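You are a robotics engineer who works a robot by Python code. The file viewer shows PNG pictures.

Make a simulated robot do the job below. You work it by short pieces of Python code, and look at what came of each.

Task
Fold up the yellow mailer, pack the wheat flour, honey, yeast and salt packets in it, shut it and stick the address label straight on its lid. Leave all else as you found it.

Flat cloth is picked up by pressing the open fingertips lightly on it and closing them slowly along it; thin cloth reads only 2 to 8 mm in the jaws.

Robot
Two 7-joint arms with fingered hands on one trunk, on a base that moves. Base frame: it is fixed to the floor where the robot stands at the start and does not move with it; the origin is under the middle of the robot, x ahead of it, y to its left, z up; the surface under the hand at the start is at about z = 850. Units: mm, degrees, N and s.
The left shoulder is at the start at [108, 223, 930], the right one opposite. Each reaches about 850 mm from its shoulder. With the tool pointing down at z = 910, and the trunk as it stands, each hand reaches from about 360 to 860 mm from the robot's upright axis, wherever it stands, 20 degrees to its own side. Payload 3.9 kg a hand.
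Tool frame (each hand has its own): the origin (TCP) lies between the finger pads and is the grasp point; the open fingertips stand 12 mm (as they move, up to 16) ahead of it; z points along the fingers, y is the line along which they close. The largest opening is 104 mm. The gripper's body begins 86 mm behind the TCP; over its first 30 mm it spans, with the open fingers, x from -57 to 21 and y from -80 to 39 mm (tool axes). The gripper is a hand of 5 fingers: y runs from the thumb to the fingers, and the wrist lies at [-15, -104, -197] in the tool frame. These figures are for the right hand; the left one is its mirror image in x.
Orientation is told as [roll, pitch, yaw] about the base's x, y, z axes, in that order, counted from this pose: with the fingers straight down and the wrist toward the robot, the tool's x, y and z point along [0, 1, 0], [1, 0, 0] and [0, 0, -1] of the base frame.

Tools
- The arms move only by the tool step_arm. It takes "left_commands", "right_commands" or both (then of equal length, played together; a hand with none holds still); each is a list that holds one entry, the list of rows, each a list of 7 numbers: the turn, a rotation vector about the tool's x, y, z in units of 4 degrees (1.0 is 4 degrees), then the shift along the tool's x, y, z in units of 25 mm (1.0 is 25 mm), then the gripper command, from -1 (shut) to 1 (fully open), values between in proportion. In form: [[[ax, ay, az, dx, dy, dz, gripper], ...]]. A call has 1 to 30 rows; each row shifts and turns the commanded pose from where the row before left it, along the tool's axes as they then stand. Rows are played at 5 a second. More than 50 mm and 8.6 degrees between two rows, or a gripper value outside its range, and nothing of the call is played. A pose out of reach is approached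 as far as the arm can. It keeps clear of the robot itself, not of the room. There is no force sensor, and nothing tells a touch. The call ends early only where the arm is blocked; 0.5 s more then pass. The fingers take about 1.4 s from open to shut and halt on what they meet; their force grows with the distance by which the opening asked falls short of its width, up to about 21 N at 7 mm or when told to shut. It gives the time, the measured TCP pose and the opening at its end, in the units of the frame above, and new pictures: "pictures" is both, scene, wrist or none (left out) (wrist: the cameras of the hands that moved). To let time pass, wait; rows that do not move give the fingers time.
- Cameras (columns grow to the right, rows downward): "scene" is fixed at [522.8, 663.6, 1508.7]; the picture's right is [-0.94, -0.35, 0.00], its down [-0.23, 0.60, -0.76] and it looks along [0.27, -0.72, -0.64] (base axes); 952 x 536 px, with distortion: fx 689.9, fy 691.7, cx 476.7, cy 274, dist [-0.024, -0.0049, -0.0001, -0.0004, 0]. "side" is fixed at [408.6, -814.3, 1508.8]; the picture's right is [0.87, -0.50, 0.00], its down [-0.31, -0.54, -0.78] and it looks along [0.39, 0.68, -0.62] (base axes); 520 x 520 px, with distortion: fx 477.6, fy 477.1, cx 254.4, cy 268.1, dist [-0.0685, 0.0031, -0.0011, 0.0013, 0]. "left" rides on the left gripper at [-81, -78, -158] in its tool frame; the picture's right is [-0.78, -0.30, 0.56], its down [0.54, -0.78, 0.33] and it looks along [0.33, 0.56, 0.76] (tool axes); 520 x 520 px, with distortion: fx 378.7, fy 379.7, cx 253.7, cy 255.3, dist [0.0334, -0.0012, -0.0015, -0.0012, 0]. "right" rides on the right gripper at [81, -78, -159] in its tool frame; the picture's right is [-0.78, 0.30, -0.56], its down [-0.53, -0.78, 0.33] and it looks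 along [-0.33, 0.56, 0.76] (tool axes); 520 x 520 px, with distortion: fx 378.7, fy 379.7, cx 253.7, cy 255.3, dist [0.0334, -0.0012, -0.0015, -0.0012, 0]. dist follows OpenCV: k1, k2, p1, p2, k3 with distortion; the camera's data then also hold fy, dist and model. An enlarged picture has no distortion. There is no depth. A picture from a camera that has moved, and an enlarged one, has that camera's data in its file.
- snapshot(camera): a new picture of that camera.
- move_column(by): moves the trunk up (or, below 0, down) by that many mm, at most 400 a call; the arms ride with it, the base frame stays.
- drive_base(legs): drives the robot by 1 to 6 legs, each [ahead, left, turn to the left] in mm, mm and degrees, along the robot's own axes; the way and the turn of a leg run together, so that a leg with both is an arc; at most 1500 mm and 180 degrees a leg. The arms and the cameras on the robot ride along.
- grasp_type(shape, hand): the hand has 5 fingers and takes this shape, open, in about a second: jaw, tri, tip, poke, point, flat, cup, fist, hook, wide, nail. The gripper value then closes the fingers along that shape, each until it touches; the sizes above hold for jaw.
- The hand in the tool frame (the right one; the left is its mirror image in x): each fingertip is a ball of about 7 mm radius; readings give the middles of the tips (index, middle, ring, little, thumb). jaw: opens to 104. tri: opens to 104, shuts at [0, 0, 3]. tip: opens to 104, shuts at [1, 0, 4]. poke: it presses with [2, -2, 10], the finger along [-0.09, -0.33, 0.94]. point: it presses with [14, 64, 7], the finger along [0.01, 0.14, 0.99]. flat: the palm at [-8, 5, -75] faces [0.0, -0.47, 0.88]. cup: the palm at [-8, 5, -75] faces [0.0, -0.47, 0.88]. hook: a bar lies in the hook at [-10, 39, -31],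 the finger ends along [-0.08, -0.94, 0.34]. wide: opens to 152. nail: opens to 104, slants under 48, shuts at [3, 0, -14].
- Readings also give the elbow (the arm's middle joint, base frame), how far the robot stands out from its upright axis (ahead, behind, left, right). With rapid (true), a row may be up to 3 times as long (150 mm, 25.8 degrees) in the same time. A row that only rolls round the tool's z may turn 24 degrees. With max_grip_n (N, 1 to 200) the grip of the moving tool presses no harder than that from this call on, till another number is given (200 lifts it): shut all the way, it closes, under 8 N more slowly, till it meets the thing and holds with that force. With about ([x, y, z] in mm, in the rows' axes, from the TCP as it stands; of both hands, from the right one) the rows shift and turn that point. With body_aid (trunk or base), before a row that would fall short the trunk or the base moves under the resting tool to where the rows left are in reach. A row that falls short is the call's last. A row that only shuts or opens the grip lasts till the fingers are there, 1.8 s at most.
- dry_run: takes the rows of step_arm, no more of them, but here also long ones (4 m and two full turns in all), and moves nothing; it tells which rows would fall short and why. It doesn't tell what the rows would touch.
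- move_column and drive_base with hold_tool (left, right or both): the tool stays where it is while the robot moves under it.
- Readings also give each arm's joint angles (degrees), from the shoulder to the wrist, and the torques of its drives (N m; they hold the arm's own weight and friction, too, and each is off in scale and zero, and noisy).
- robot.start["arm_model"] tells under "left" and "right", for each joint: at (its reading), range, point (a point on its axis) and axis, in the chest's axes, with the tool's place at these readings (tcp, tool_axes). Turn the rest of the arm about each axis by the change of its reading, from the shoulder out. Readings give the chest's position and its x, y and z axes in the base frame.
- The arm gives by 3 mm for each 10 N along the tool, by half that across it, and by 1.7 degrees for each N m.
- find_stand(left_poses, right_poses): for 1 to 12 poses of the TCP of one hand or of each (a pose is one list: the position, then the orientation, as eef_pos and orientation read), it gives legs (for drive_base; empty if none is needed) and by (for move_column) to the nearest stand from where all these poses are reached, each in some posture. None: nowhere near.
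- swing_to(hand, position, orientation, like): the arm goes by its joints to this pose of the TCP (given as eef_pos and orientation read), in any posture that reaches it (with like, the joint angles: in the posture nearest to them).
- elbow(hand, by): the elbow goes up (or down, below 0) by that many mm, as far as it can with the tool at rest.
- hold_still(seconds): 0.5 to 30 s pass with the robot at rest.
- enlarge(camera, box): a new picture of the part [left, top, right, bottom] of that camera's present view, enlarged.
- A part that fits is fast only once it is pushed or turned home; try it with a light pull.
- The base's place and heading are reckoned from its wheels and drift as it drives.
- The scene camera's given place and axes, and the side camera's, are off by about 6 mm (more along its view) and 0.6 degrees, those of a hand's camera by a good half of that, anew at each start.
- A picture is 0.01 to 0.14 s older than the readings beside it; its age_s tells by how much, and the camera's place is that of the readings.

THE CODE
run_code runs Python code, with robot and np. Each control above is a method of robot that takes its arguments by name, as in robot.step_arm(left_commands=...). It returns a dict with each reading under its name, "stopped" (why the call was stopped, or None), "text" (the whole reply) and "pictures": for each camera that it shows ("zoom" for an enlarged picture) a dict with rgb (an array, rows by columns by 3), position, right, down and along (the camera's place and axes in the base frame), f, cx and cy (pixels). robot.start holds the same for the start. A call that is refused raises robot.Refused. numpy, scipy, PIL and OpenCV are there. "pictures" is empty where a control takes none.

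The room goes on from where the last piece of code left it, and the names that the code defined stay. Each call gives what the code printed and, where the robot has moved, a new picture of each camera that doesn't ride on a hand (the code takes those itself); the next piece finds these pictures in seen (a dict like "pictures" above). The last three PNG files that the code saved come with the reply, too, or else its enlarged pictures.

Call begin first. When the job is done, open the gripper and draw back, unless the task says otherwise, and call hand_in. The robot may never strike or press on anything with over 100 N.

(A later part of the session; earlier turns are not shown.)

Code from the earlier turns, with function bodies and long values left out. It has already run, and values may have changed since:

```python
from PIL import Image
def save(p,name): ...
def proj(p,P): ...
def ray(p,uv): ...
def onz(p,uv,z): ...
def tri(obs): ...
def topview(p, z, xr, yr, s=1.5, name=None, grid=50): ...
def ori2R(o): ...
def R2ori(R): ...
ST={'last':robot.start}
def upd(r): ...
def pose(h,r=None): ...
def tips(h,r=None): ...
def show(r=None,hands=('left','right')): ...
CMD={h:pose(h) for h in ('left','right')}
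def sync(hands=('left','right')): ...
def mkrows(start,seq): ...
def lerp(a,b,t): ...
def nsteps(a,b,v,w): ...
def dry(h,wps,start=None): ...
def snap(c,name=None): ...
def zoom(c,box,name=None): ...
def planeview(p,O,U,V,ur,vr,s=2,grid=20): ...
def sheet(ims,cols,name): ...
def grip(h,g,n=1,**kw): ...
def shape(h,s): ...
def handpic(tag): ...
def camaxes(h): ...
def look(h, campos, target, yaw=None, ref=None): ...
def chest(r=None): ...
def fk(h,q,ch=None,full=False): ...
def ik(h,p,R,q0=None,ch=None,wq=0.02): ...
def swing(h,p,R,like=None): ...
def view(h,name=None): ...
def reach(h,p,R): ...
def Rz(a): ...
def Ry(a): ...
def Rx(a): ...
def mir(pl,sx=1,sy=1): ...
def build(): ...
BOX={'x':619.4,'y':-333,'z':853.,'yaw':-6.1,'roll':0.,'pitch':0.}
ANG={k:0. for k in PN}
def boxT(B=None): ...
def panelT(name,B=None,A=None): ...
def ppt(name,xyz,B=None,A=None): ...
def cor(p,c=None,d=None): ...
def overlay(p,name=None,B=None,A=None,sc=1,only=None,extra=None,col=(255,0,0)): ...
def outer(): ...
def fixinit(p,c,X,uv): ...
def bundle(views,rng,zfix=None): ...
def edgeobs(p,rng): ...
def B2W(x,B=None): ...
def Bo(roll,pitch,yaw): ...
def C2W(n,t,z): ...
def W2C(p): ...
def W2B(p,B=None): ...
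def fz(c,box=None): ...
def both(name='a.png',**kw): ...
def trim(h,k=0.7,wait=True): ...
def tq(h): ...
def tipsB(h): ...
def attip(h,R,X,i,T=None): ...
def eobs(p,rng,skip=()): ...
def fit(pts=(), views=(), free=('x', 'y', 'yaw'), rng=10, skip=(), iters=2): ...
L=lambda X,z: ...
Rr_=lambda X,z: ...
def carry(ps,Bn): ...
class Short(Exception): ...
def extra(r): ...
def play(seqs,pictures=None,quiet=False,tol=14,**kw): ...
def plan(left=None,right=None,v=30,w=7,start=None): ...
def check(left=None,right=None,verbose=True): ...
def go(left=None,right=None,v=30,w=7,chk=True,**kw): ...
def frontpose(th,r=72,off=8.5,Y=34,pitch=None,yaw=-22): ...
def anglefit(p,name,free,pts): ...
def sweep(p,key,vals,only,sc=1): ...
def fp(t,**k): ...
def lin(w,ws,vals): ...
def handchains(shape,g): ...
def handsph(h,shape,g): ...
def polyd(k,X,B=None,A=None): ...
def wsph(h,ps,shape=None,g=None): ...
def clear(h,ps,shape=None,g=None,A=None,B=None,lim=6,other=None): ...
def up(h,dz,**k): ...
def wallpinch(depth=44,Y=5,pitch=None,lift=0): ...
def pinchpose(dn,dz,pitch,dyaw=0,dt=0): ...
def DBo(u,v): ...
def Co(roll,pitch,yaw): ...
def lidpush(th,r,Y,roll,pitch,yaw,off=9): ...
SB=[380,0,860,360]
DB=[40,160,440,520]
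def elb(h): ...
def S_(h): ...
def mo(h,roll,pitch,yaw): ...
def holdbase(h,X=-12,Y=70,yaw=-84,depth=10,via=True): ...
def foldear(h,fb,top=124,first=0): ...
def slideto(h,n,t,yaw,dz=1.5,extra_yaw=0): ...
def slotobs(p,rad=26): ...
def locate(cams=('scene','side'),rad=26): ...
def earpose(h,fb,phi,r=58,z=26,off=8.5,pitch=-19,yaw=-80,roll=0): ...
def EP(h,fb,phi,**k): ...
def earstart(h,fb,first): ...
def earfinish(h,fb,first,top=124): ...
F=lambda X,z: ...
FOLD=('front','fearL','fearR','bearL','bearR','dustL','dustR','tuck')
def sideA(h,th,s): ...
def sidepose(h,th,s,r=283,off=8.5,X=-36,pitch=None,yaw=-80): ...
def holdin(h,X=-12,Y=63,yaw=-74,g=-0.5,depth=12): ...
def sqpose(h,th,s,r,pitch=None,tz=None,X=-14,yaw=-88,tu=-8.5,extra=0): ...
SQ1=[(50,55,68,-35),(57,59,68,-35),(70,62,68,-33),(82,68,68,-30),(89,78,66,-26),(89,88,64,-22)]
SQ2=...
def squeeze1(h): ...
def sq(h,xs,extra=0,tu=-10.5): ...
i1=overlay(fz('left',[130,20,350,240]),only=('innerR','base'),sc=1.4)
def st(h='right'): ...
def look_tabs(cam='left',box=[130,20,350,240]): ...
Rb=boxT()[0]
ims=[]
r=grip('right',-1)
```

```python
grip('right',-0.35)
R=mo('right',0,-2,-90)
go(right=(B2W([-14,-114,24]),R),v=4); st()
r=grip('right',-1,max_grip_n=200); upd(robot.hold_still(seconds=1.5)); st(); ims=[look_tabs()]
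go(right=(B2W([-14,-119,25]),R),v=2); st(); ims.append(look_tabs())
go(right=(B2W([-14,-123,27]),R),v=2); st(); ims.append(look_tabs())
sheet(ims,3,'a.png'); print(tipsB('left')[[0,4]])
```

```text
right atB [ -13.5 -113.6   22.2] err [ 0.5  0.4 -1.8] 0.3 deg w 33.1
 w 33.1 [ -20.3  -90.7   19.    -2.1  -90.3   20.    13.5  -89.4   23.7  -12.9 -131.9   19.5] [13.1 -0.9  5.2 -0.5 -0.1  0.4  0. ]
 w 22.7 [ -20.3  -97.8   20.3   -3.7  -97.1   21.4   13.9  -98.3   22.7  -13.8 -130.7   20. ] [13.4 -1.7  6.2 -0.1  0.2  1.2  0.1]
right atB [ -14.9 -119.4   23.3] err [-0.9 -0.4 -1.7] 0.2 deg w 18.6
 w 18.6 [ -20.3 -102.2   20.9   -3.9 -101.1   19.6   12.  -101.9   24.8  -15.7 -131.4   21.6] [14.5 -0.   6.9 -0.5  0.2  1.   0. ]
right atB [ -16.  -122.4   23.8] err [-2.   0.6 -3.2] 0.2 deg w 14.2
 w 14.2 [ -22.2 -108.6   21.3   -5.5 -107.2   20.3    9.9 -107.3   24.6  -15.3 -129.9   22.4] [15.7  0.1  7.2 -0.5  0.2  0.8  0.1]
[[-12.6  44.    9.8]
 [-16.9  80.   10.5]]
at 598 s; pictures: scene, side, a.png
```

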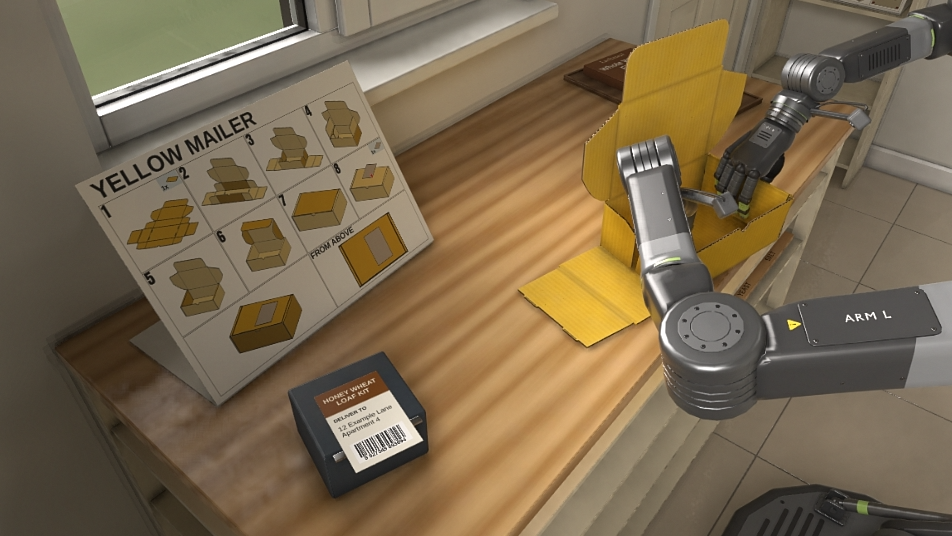

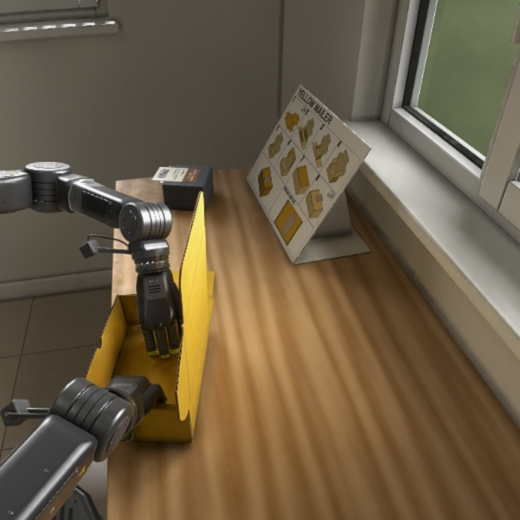

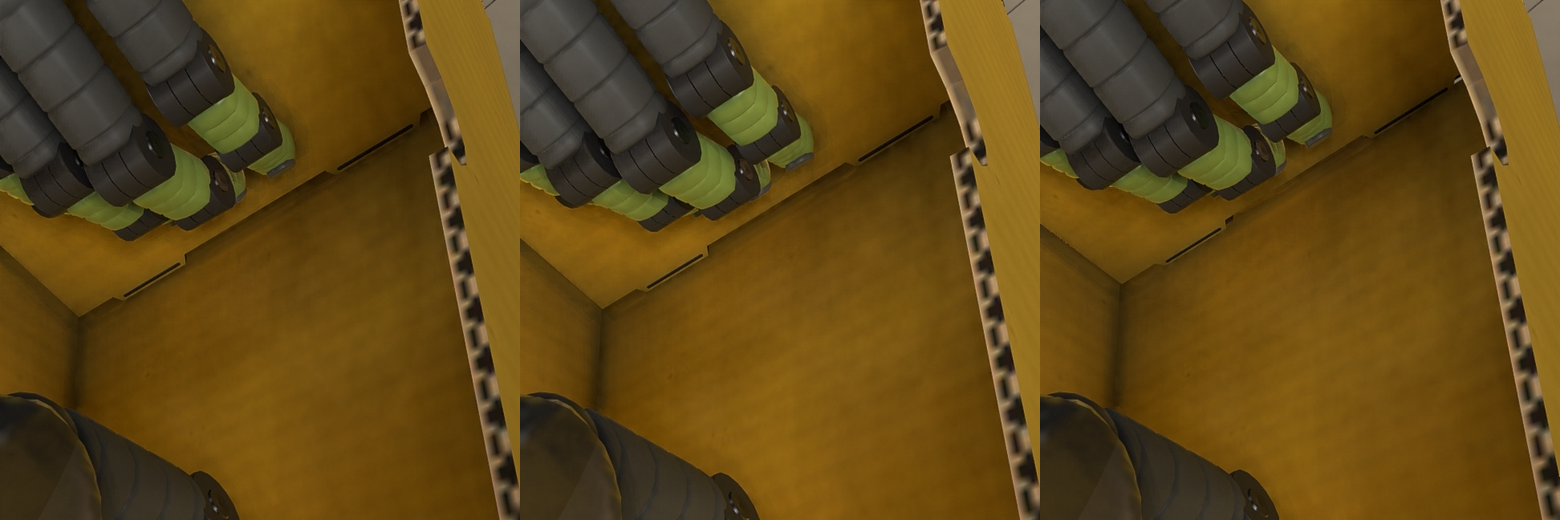

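```python
go(right=(B2W([-14,-126,25]),R),v=2); st(); ims=[look_tabs()]
go(right=(B2W([-14,-127.5,20]),R),v=2); st(); ims.append(look_tabs())
sheet(ims,2,'a.png'); save(fz('left',[160,95,230,165]),'b.png')
```

```text
right atB [ -14.5 -122.8   23.1] err [-0.5  3.2 -1.9] 0.5 deg w 7.8
 w 7.8 [ -22.  -110.4   19.4   -3.8 -109.1   19.3   12.1 -109.5   24.4  -14.6 -128.8   20.9] [14.7  0.9  6.9 -1.   0.   0.5 -0. ]
right atB [ -14.  -123.1   22.7] err [0.  4.4 2.7] 0.4 deg w 7.8
 w 7.8 [ -21.4 -110.6   19.    -3.2 -109.4   19.    12.6 -109.8   24.2  -14.  -129.1   20.5] [11.7  1.6  3.8 -1.6 -0.5 -0.4 -0.1]
at 600 s; pictures: scene, side, a.png, b.png
```

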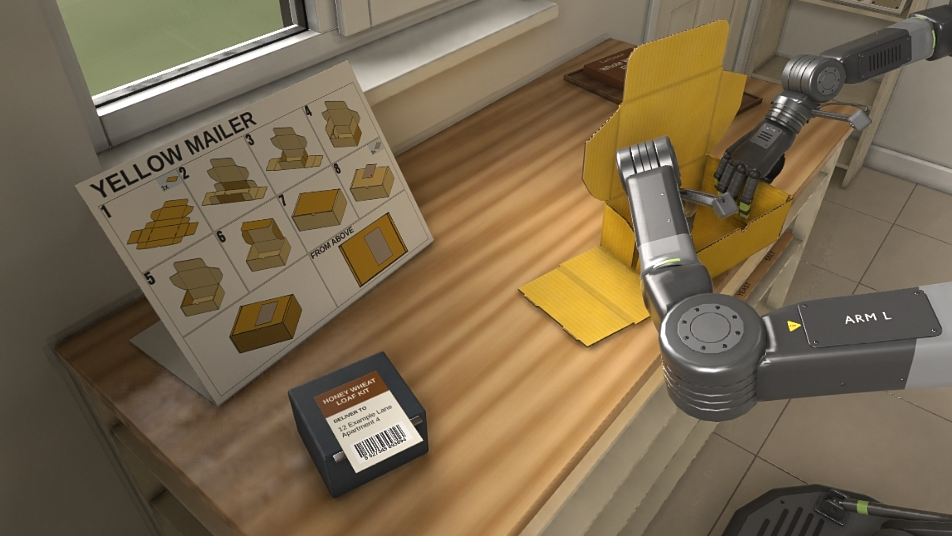

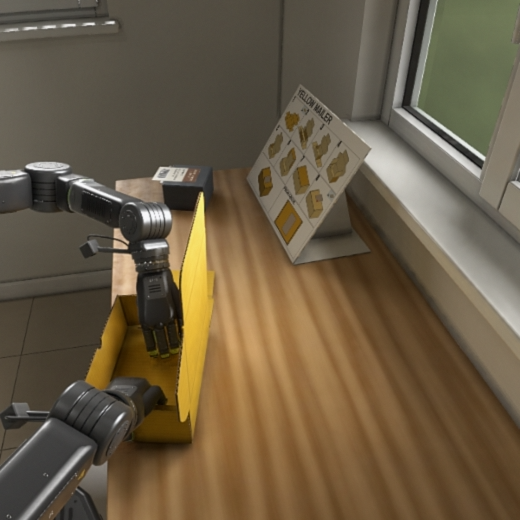

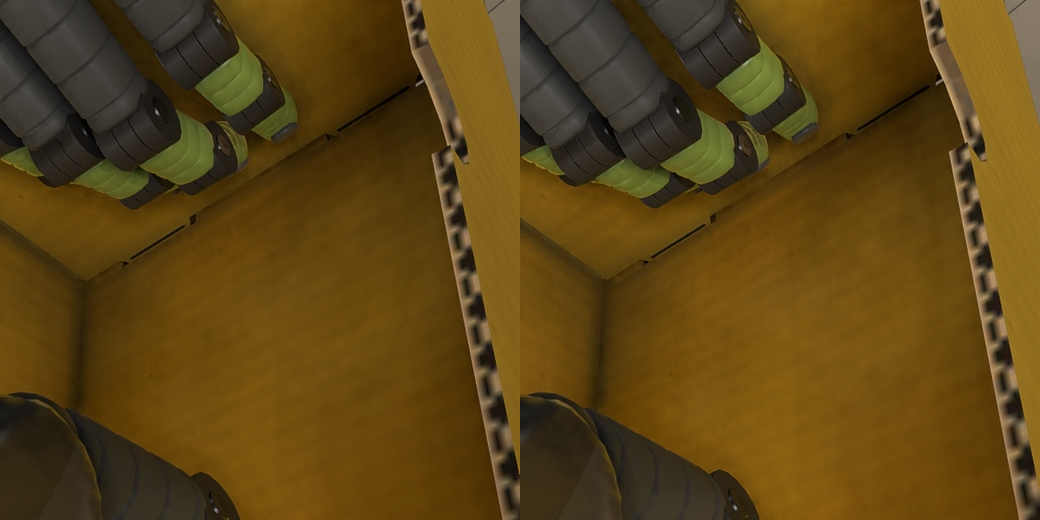

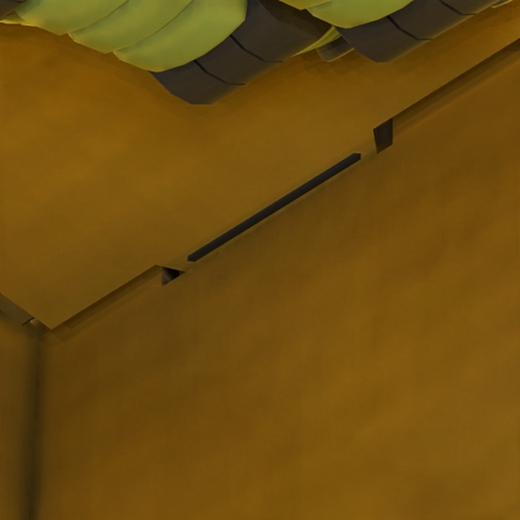

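```python
go(right=(B2W([-14,-121,24]),R),v=3); grip('right',-0.2); upd(robot.hold_still(seconds=1)); ims=[look_tabs()]
go(right=(B2W([-14,-123,125]),R),v=15); ANG.update(sideA('right',90,180)); ims.append(look_tabs()); sheet(ims,2,'a.png')
c=fz('right'); overlay(c,'b.png',sc=1.5);
```

```text
right atB [ -14.2 -123.    22.2] err [-0.2 -2.  -1.8] 0.2 deg w 7.4
right atB [ -13.5 -123.7  124.3] err [ 0.5 -0.7 -0.7] 0.2 deg w 42.8
at 606 s; pictures: scene, side, a.png, b.png
```

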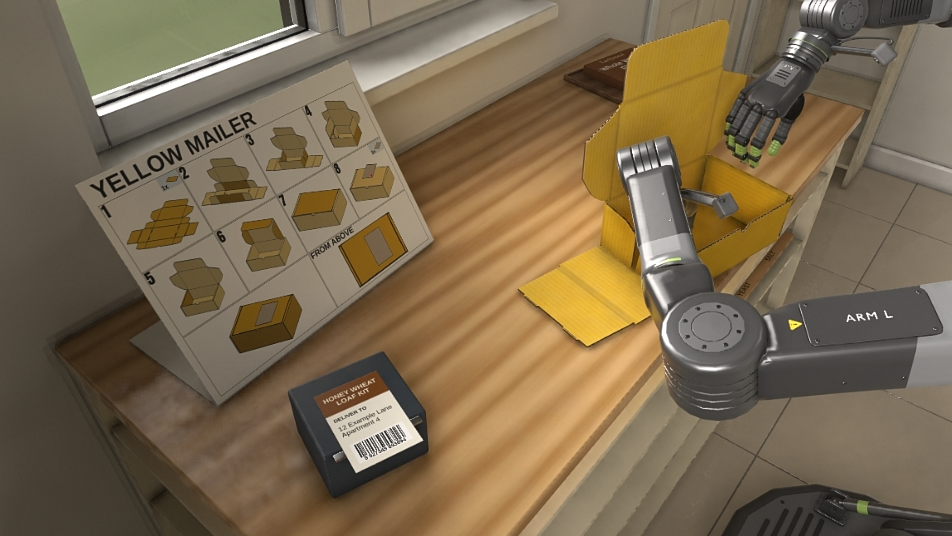

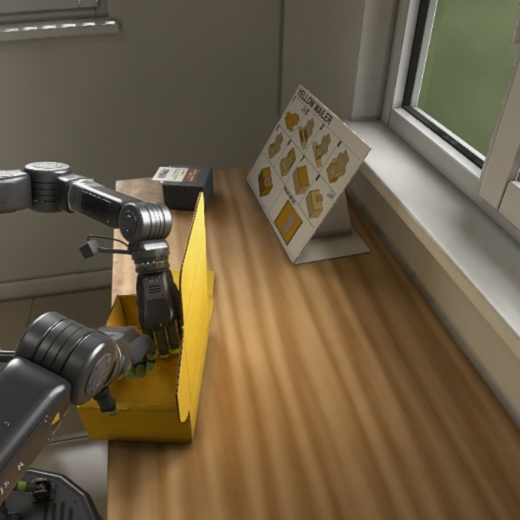

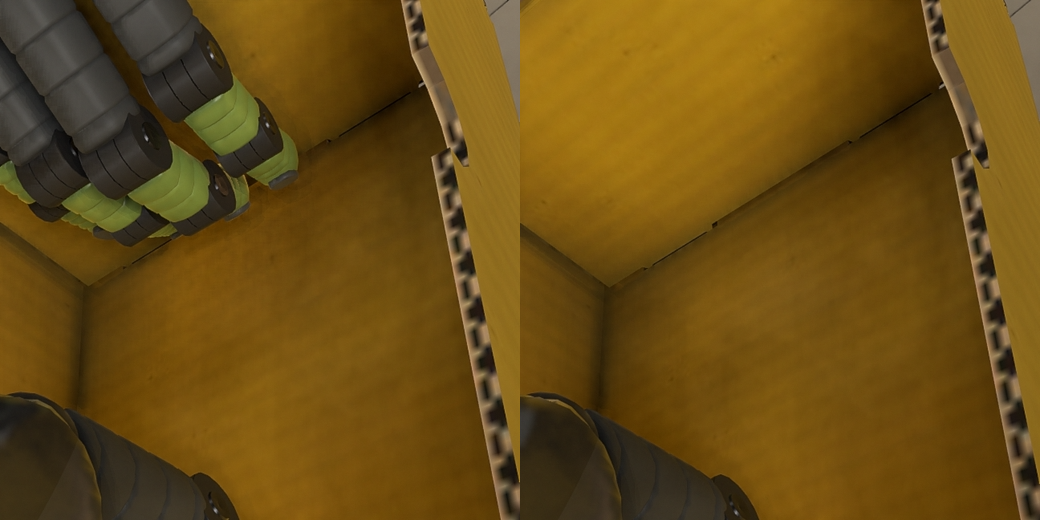

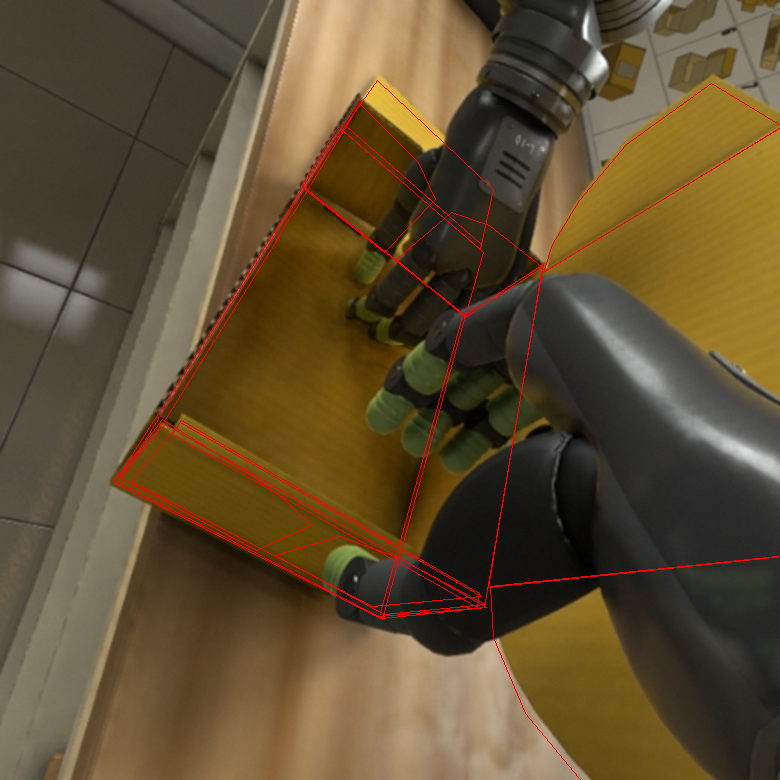

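```python
p,R_=CMD['left']; go(left=[(p+[0,0,30],R_),(p+[0,0,130],R_),(C2W(500,230,1030),Co(0,-5,-70))],v=20)
R=mo('right',0,-2,-90)
go(right=(B2W([-14,-121,45]),R),v=15); r=grip('right',-1); print(r['right_width'])
slideto('right',583,-112,-3.5,dz=0.5,extra_yaw=0)
a=fz('scene',SB); b=fz('side',DB); c=fz('left'); FOLD=FOLD+('innerR',)
sheet([overlay(a),overlay(b)],2,'a.png'); overlay(c,'b.png',sc=1.4);
```

```text
left atB [-161.9  304.5  176.2] err [ 2.3  0.8 -0.5] 0.3 deg w 25.8
right atB [ -13.6 -119.2   45.4] err [0.4 1.8 0.4] 0.2 deg w 42.8
4.0
right atB [  46.4 -120.2   45.2] err [-0.7 -0.5 -0.3] 0.4 deg w 1.9
at 619 s; pictures: scene, side, a.png, b.png
```

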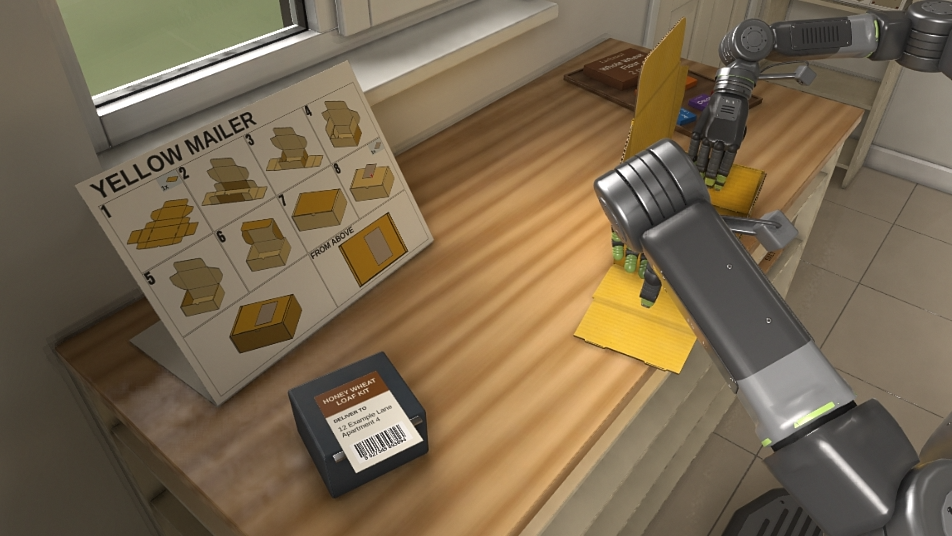

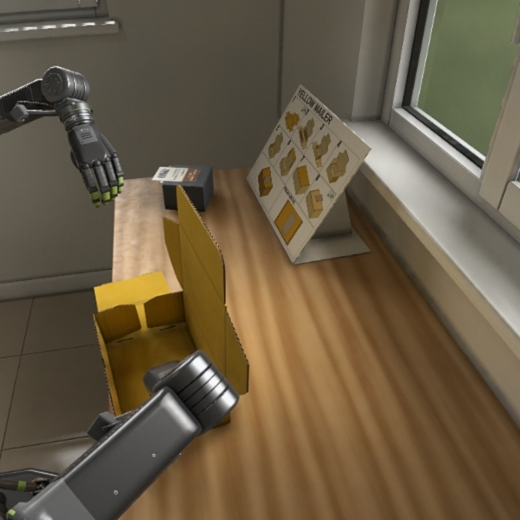

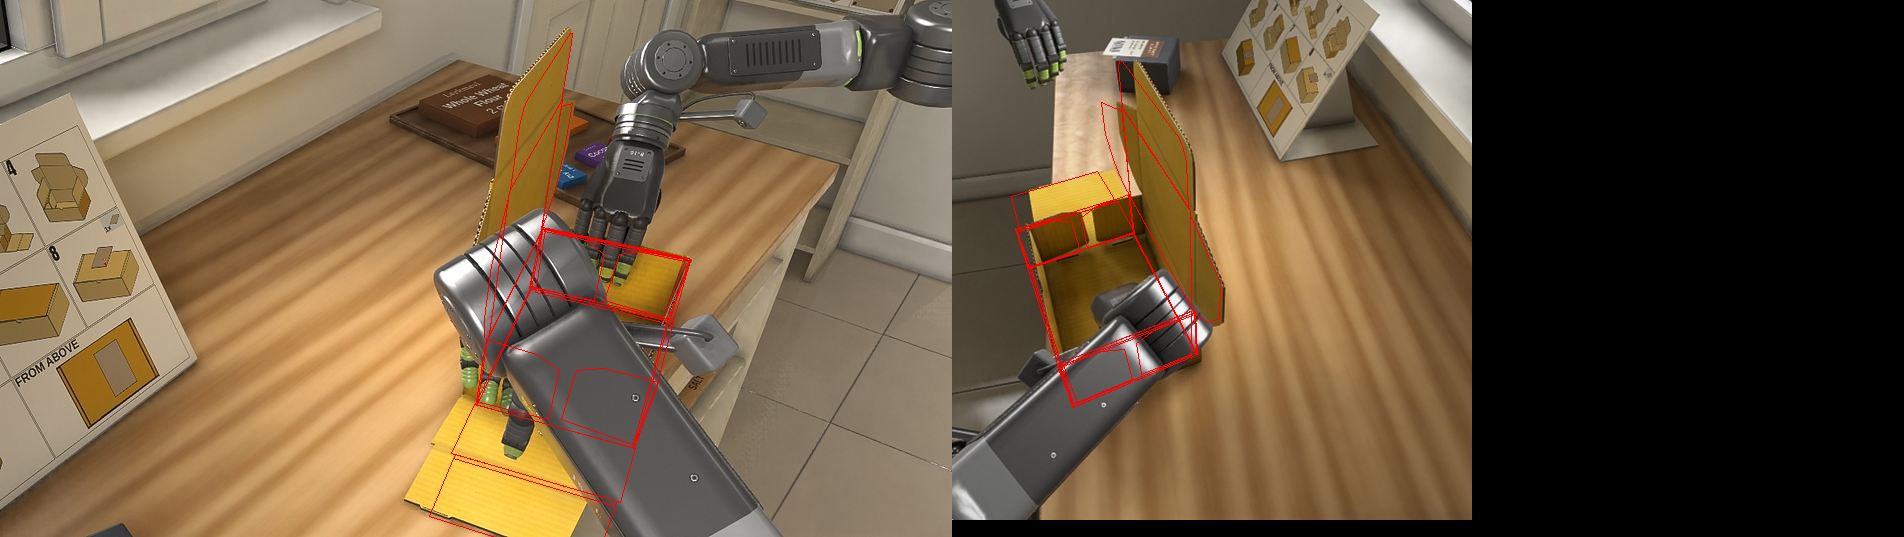

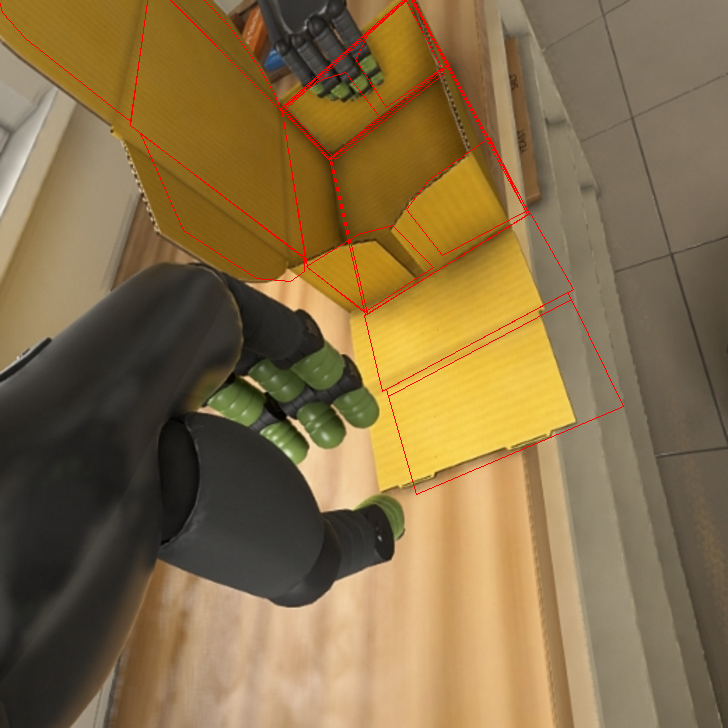

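```python
import inspect
print(BOX); print(ANG); print(SQ1); print(SQ2)
show()
both()
```

```text
{'x': np.float64(521.8447315592383), 'y': np.float64(-283.0390011003192), 'z': 853.3, 'yaw': -3.5, 'roll': 0, 'pitch': 0}
{'base': 0.0, 'front': 87.5, 'back': 89, 'lid': -1, 'tuck': 0.6632667432054183, 'fearL': 93, 'bearL': 90, 'sideL': -0.192367754311132, 'spineL': 0.0, 'innerL': 0.0, 'dustL': 6, 'fearR': 88, 'bearR': 90, 'sideR': 90, 'spineR': 90.0, 'innerR': 90.0, 'dustR': 0.0}
[(50, 55, 68, -35), (57, 59, 68, -35), (70, 62, 68, -33), (82, 68, 68, -30), (89, 78, 66, -26), (89, 88, 64, -22)]
[(89, 95, 63, 60), (89, 108, 62, 58), (89, 120, 61, 54), (89, 133, 60, 49), (89, 146, 59, 42), (89, 158, 58, 35), (89, 168, 57, 31), (90, 175, 56, 29), (90, 180, 56, 28)]
t 619.1 stopped: None base [69.1, -131.3, -17.8] chest [67.5, -130.1, 1119.7]
  left [548.8, 67.3, 1029.4] [0.2, -5.2, -87.8] w 25.8 jaw q [76.5, 81.5, -50.4, 105.1, 122.7, -80.6, -44.0] elb [328.2, 357.9, 1110.3]
  right [499.6, -403.0, 898.5] [0.2, -2.2, 86.8] w 1.9 jaw q [94.4, 41.0, -93.2, 83.1, 126.5, -69.8, -69.9] elb [224.9, -623.4, 1112.9]
at 619 s; pictures: a.png
```

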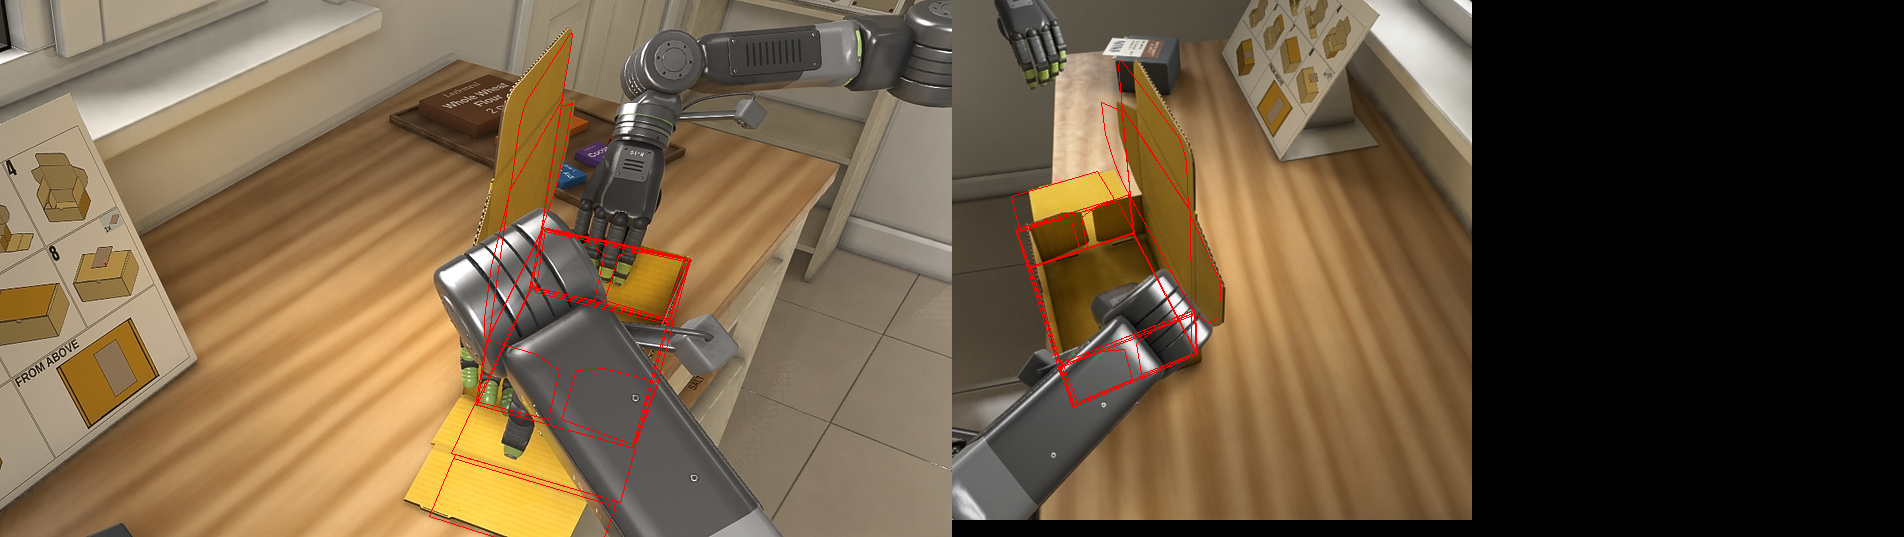

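```python
def rotabout(P,dy):
    c=np.array([BOX['x'],BOX['y'],BOX['z']]); c2=P+Rz(dy)@(c-P); return dict(BOX,x=c2[0],y=c2[1],yaw=BOX['yaw']+dy)
P=pose('right')[0].copy(); BOX.update(rotabout(P,-4))
print(W2C(B2W([0,0,0])),W2C(B2W([-36,283,0])))
Bn=rotabout(P,5.3); c=W2C(np.array([Bn['x'],Bn['y'],853.3])); print(c)
slideto('right',c[0]-1,c[1],Bn['yaw'],dz=0)
print(W2C(B2W([0,0,0])),W2C(B2W([-36,283,0])))
both()
```

```text
[ 591.5 -111.2  853.3] [506.4 161.1 853.3]
[ 580.3 -112.4  853.3]
right atB [ -15.5 -119.4   45.5] err [-0.5  1.3  0. ] 0.2 deg w 1.5
[ 579.3 -112.4  853.3] [469.4 150.9 853.3]
at 620 s; pictures: scene, side, a.png
```

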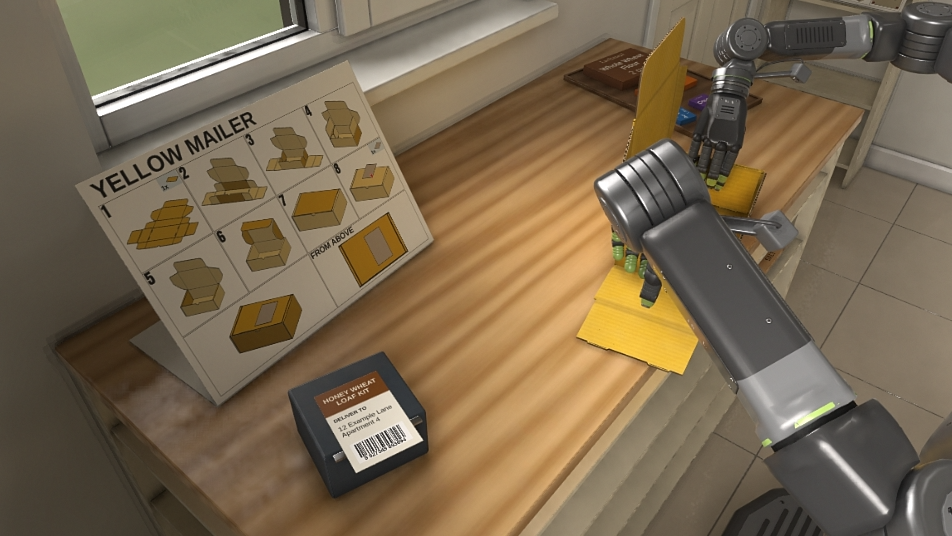

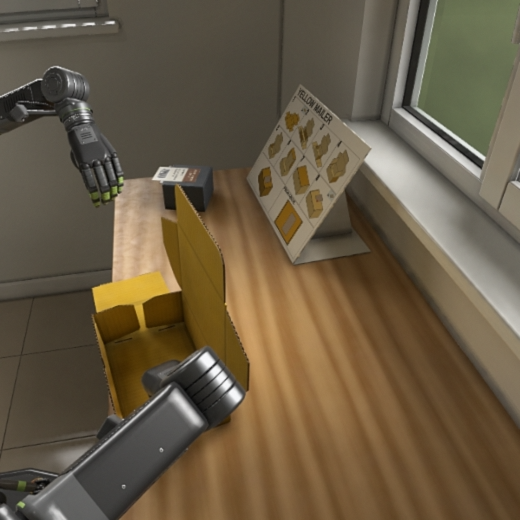

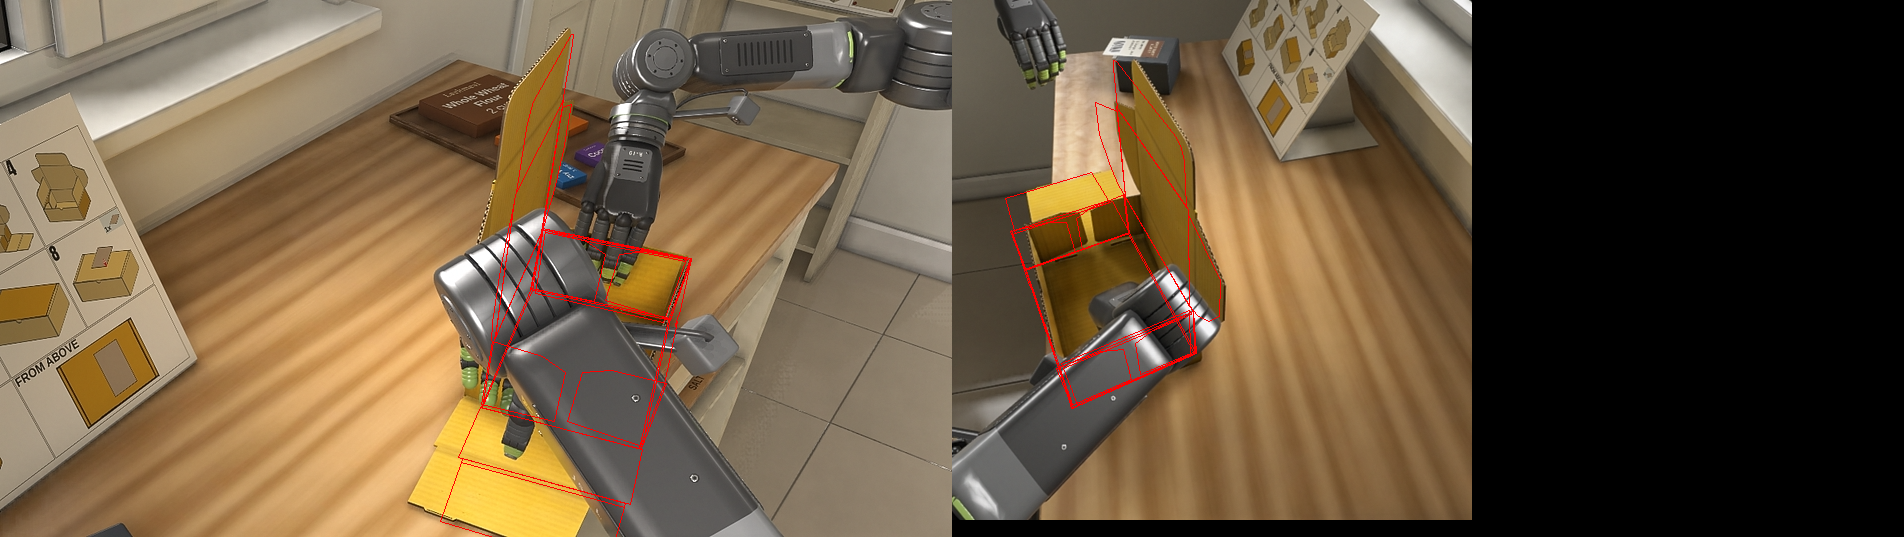

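```python
a=fz('scene'); b=fz('side',DB)
BOX.update(rotabout(pose('right')[0],-4.3))
fit(pts=[(a,'innerL',(73.3,295),(577,337)),(a,'innerL',(-73.3,295),(683,373)),(b,'innerL',(73.3,295),(1109-952,170)),(b,'innerL',(-73.3,295),(1029-952,190))],free=('x','y','yaw'))
print(W2C(B2W([0,0,0])),W2C(B2W([-36,283,0])), W2B(pose('right')[0]))
both()
```

```text
{'x': 534.3, 'y': -289.8, 'yaw': -5.6} n [] med res 0.87 [-0.9  0.1 -0.1  0.8  2.7  0.1 -2.8  2.7]
[ 596.9 -114.7  853.3] [503.  154.7 853.3] [ -24.  -114.3   45.5]
at 620 s; pictures: a.png
```

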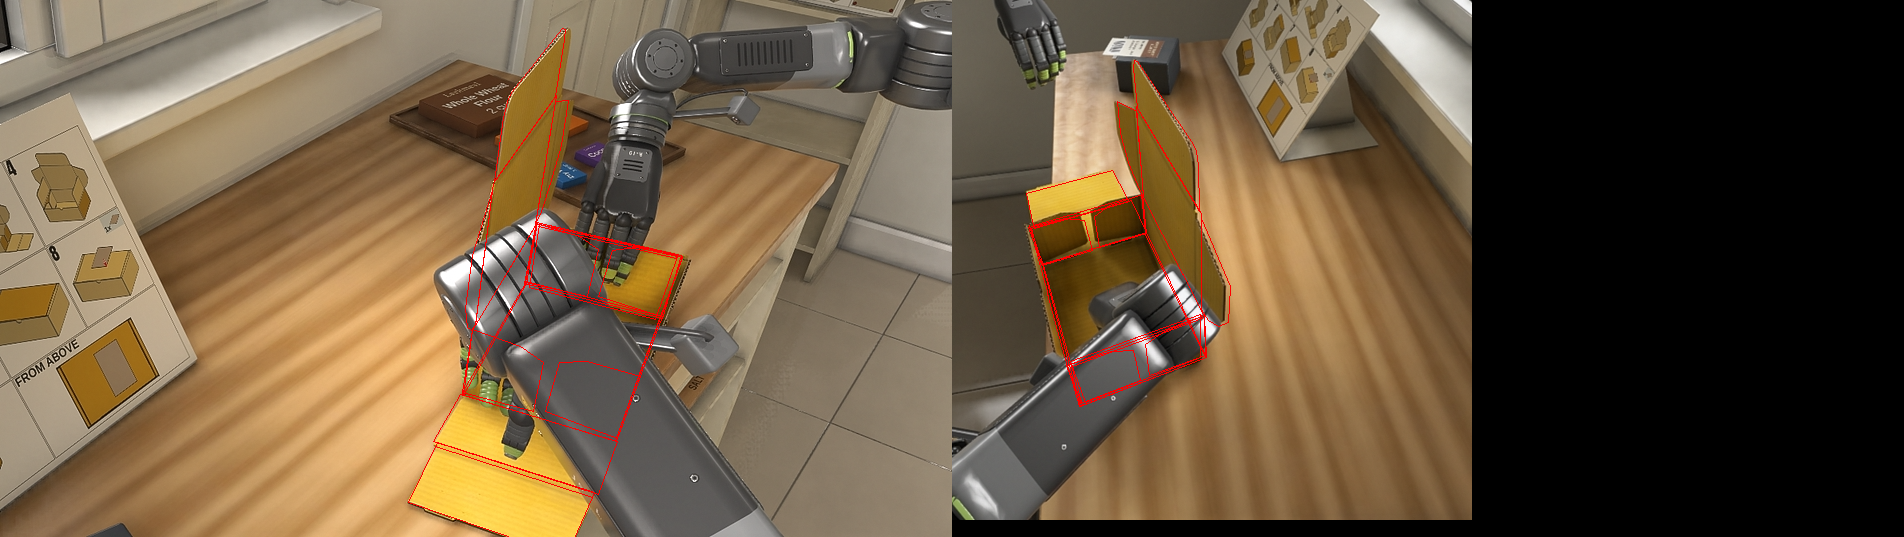

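```python
a2=fz('scene',SB)
fit(pts=[(a,'innerL',(73.3,295),(577,337)),(a,'innerL',(-73.3,295),(683,373)),(b,'innerL',(73.3,295),(1109-952,170)),(b,'innerL',(-73.3,295),(1029-952,190)),(a2,'sideR',(-80.5,-204.3),(689,259)),(a2,'sideR',(-80.5,-204.3),(689,259))],free=('x','y','yaw'))
print(W2C(B2W([0,0,0])),W2C(B2W([-36,283,0])), W2B(pose('right')[0]))
oth=wsph('right',pose('right'))
for X in (-40,-55,-62,-68):
  for yaw,roll in ((-74,0),(-90,0),(-80,8),(-80,-8)):
    print(X,yaw,roll,clear('left',(B2W([X,70,28]),mo('left',roll,0,yaw)),'jaw',-0.8,other=oth))
```

```text
{'x': 528.0, 'y': -288.0, 'yaw': -6.8} n [] med res 0.45 [-0.6  0.  -0.4  2.3  2.7  0.2 -3.2  1.8  0.1 -0.5  0.1 -0.5]
[ 590.3 -114.8  853.3] [502.2 156.5 853.3] [ -15.1 -115.9   45.5]
-40 -74 0 ['thumb1-fearL(in) 5']
-40 -90 0 ['thumb1-fearL(in) 3', 'thumb2-fearL(in) 5']
-40 -80 8 ['thumb1-fearL(in) 6']
-40 -80 -8 ['thumb1-fearL(in) 2', 'thumb2-fearL(in) 4']
-55 -74 0 ['thumb1-front(in) 4', 'thumb1-fearL(in) 6']
-55 -90 0 ['thumb1-fearL(in) 4', 'thumb2-fearL(in) 6']
-55 -80 8 ['thumb1-front(in) 0', 'thumb2-front(in) 3']
-55 -80 -8 ['thumb1-fearL(in) 3', 'thumb2-fearL(in) 5']
-62 -74 0 ['thumb1-front(in) -3', 'thumb2-front(in) -1', 'thumb3-front(in) 3']
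-62 -90 0 ['index1-front(in) 5', 'index2-front(in) 4', 'index3-front(in) 4', 'thumb1-fearL(in) 4', 'thumb2-fearL(in) 6']
-62 -80 8 ['index1-front(in) 1', 'index2-front(in) 3', 'index3-front(in) 5', 'thumb1-front(in) -7', 'thumb2-front(in) -4', 'thumb3-front(in) 4']
-62 -80 -8 ['index3-front(in) 6', 'thumb1-fearL(in) 4', 'thumb2-fearL(in) 6']
-68 -74 0 ['index1-front(in) 4', 'index2-front(in) 2', 'index3-front(in) 2', 'thumb1-front(in) -9', 'thumb2-front(in) -7', 'thumb3-front(in) -3']
-68 -90 0 ['index1-front(in) -1', 'index2-front(in) -2', 'index3-front(in) -2', 'thumb1-front(in) 0', 'thumb2-front(in) 2', 'thumb3-front(in) 4', 'thumb1-fearL(in) 4']
-68 -80 8 ['index1-front(in) -4', 'index2-front(in) -3', 'index3-front(in) -1', 'thumb1-front(in) -11', 'thumb2-front(in) -9', 'thumb3-front(in) -2']
-68 -80 -8 ['index2-front(in) 2', 'index3-front(in) -0', 'thumb1-front(in) 1', 'thumb2-front(in) 1', 'thumb3-front(in) 2', 'thumb1-fearL(in) 4', 'thumb2-fearL(in) 6']
at 620 s; pictures: 702_zoom.png
```

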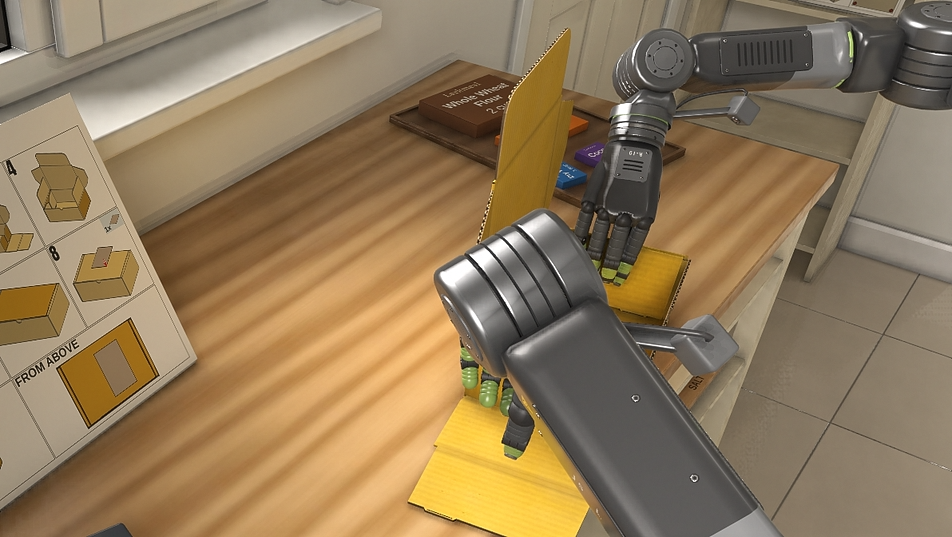

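```python
R=mo('left',0,0,-88)
pp=lambda X,z:(B2W([X,58,z]),R)
print(clear('left',pp(-42,28),'jaw',-0.8,other=oth))
go(left=[(*pp(-42,170),-0.8),pp(-42,28)]); trim('left')
go(left=pp(-60,28),v=10); t0=tq('left')
go(left=pp(-85,28),v=3); print(tq('left')-t0)
go(left=[pp(-70,30),pp(-70,170)])
go(left=(C2W(470,250,1030),Co(0,-5,-70)))
BOX.update(rotabout(pose('right')[0],5.5))
a,b=both()
```

```text
[]
left atB [-40.3  58.3  28. ] err [1.7 0.3 0. ] 0.2 deg w 10.1
left atB [-59.1  58.6  29. ] err [0.9 0.6 1. ] 0.2 deg w 10.1
left atB [-83.1  56.6  29.3] err [ 1.9 -1.4  1.3] 0.3 deg w 10.2
[-0.9 -0.9 -1.3  0.7  0.3 -0.4 -0. ]
left atB [-69.2  56.1 170.6] err [ 0.8 -1.9  0.6] 0.0 deg w 10.1
left atB [-51.6 381.  177. ] err [-1.4  0.1  0.3] 0.4 deg w 10.1
at 633 s; pictures: scene, side, a.png
```

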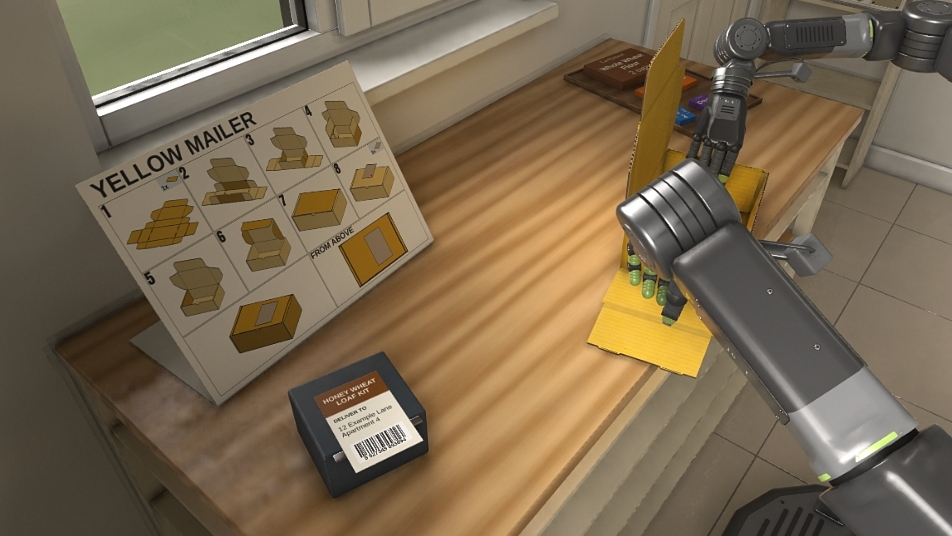

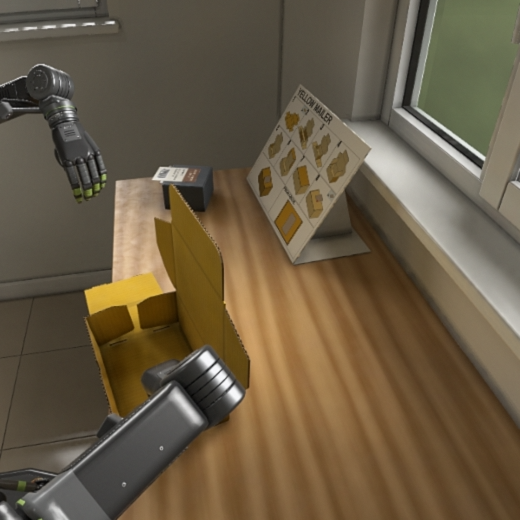

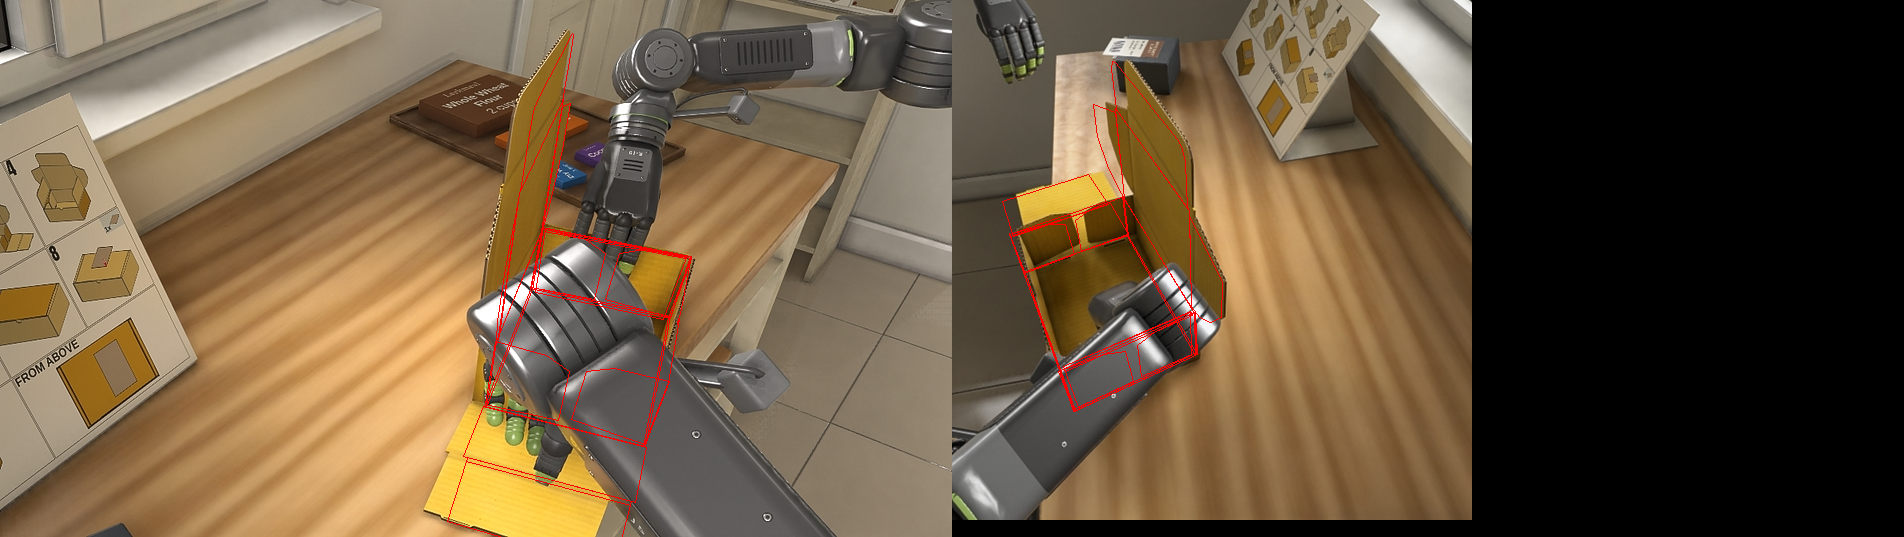

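```python
BOX.update(rotabout(pose('right')[0],-2.7))
grip('right',-0.45); up('right',95)
a=fz('scene',[500,150,860,400]); b=fz('side',[60,230,280,450])
sheet([overlay(a),overlay(b),Image.fromarray(a['rgb']),Image.fromarray(b['rgb'])],2,'a.png')
```

```text
right atB [ -13.6 -117.1  140.4] err [ 1.   0.  -0.1] 0.1 deg w 26.6
at 636 s; pictures: scene, side, a.png
```

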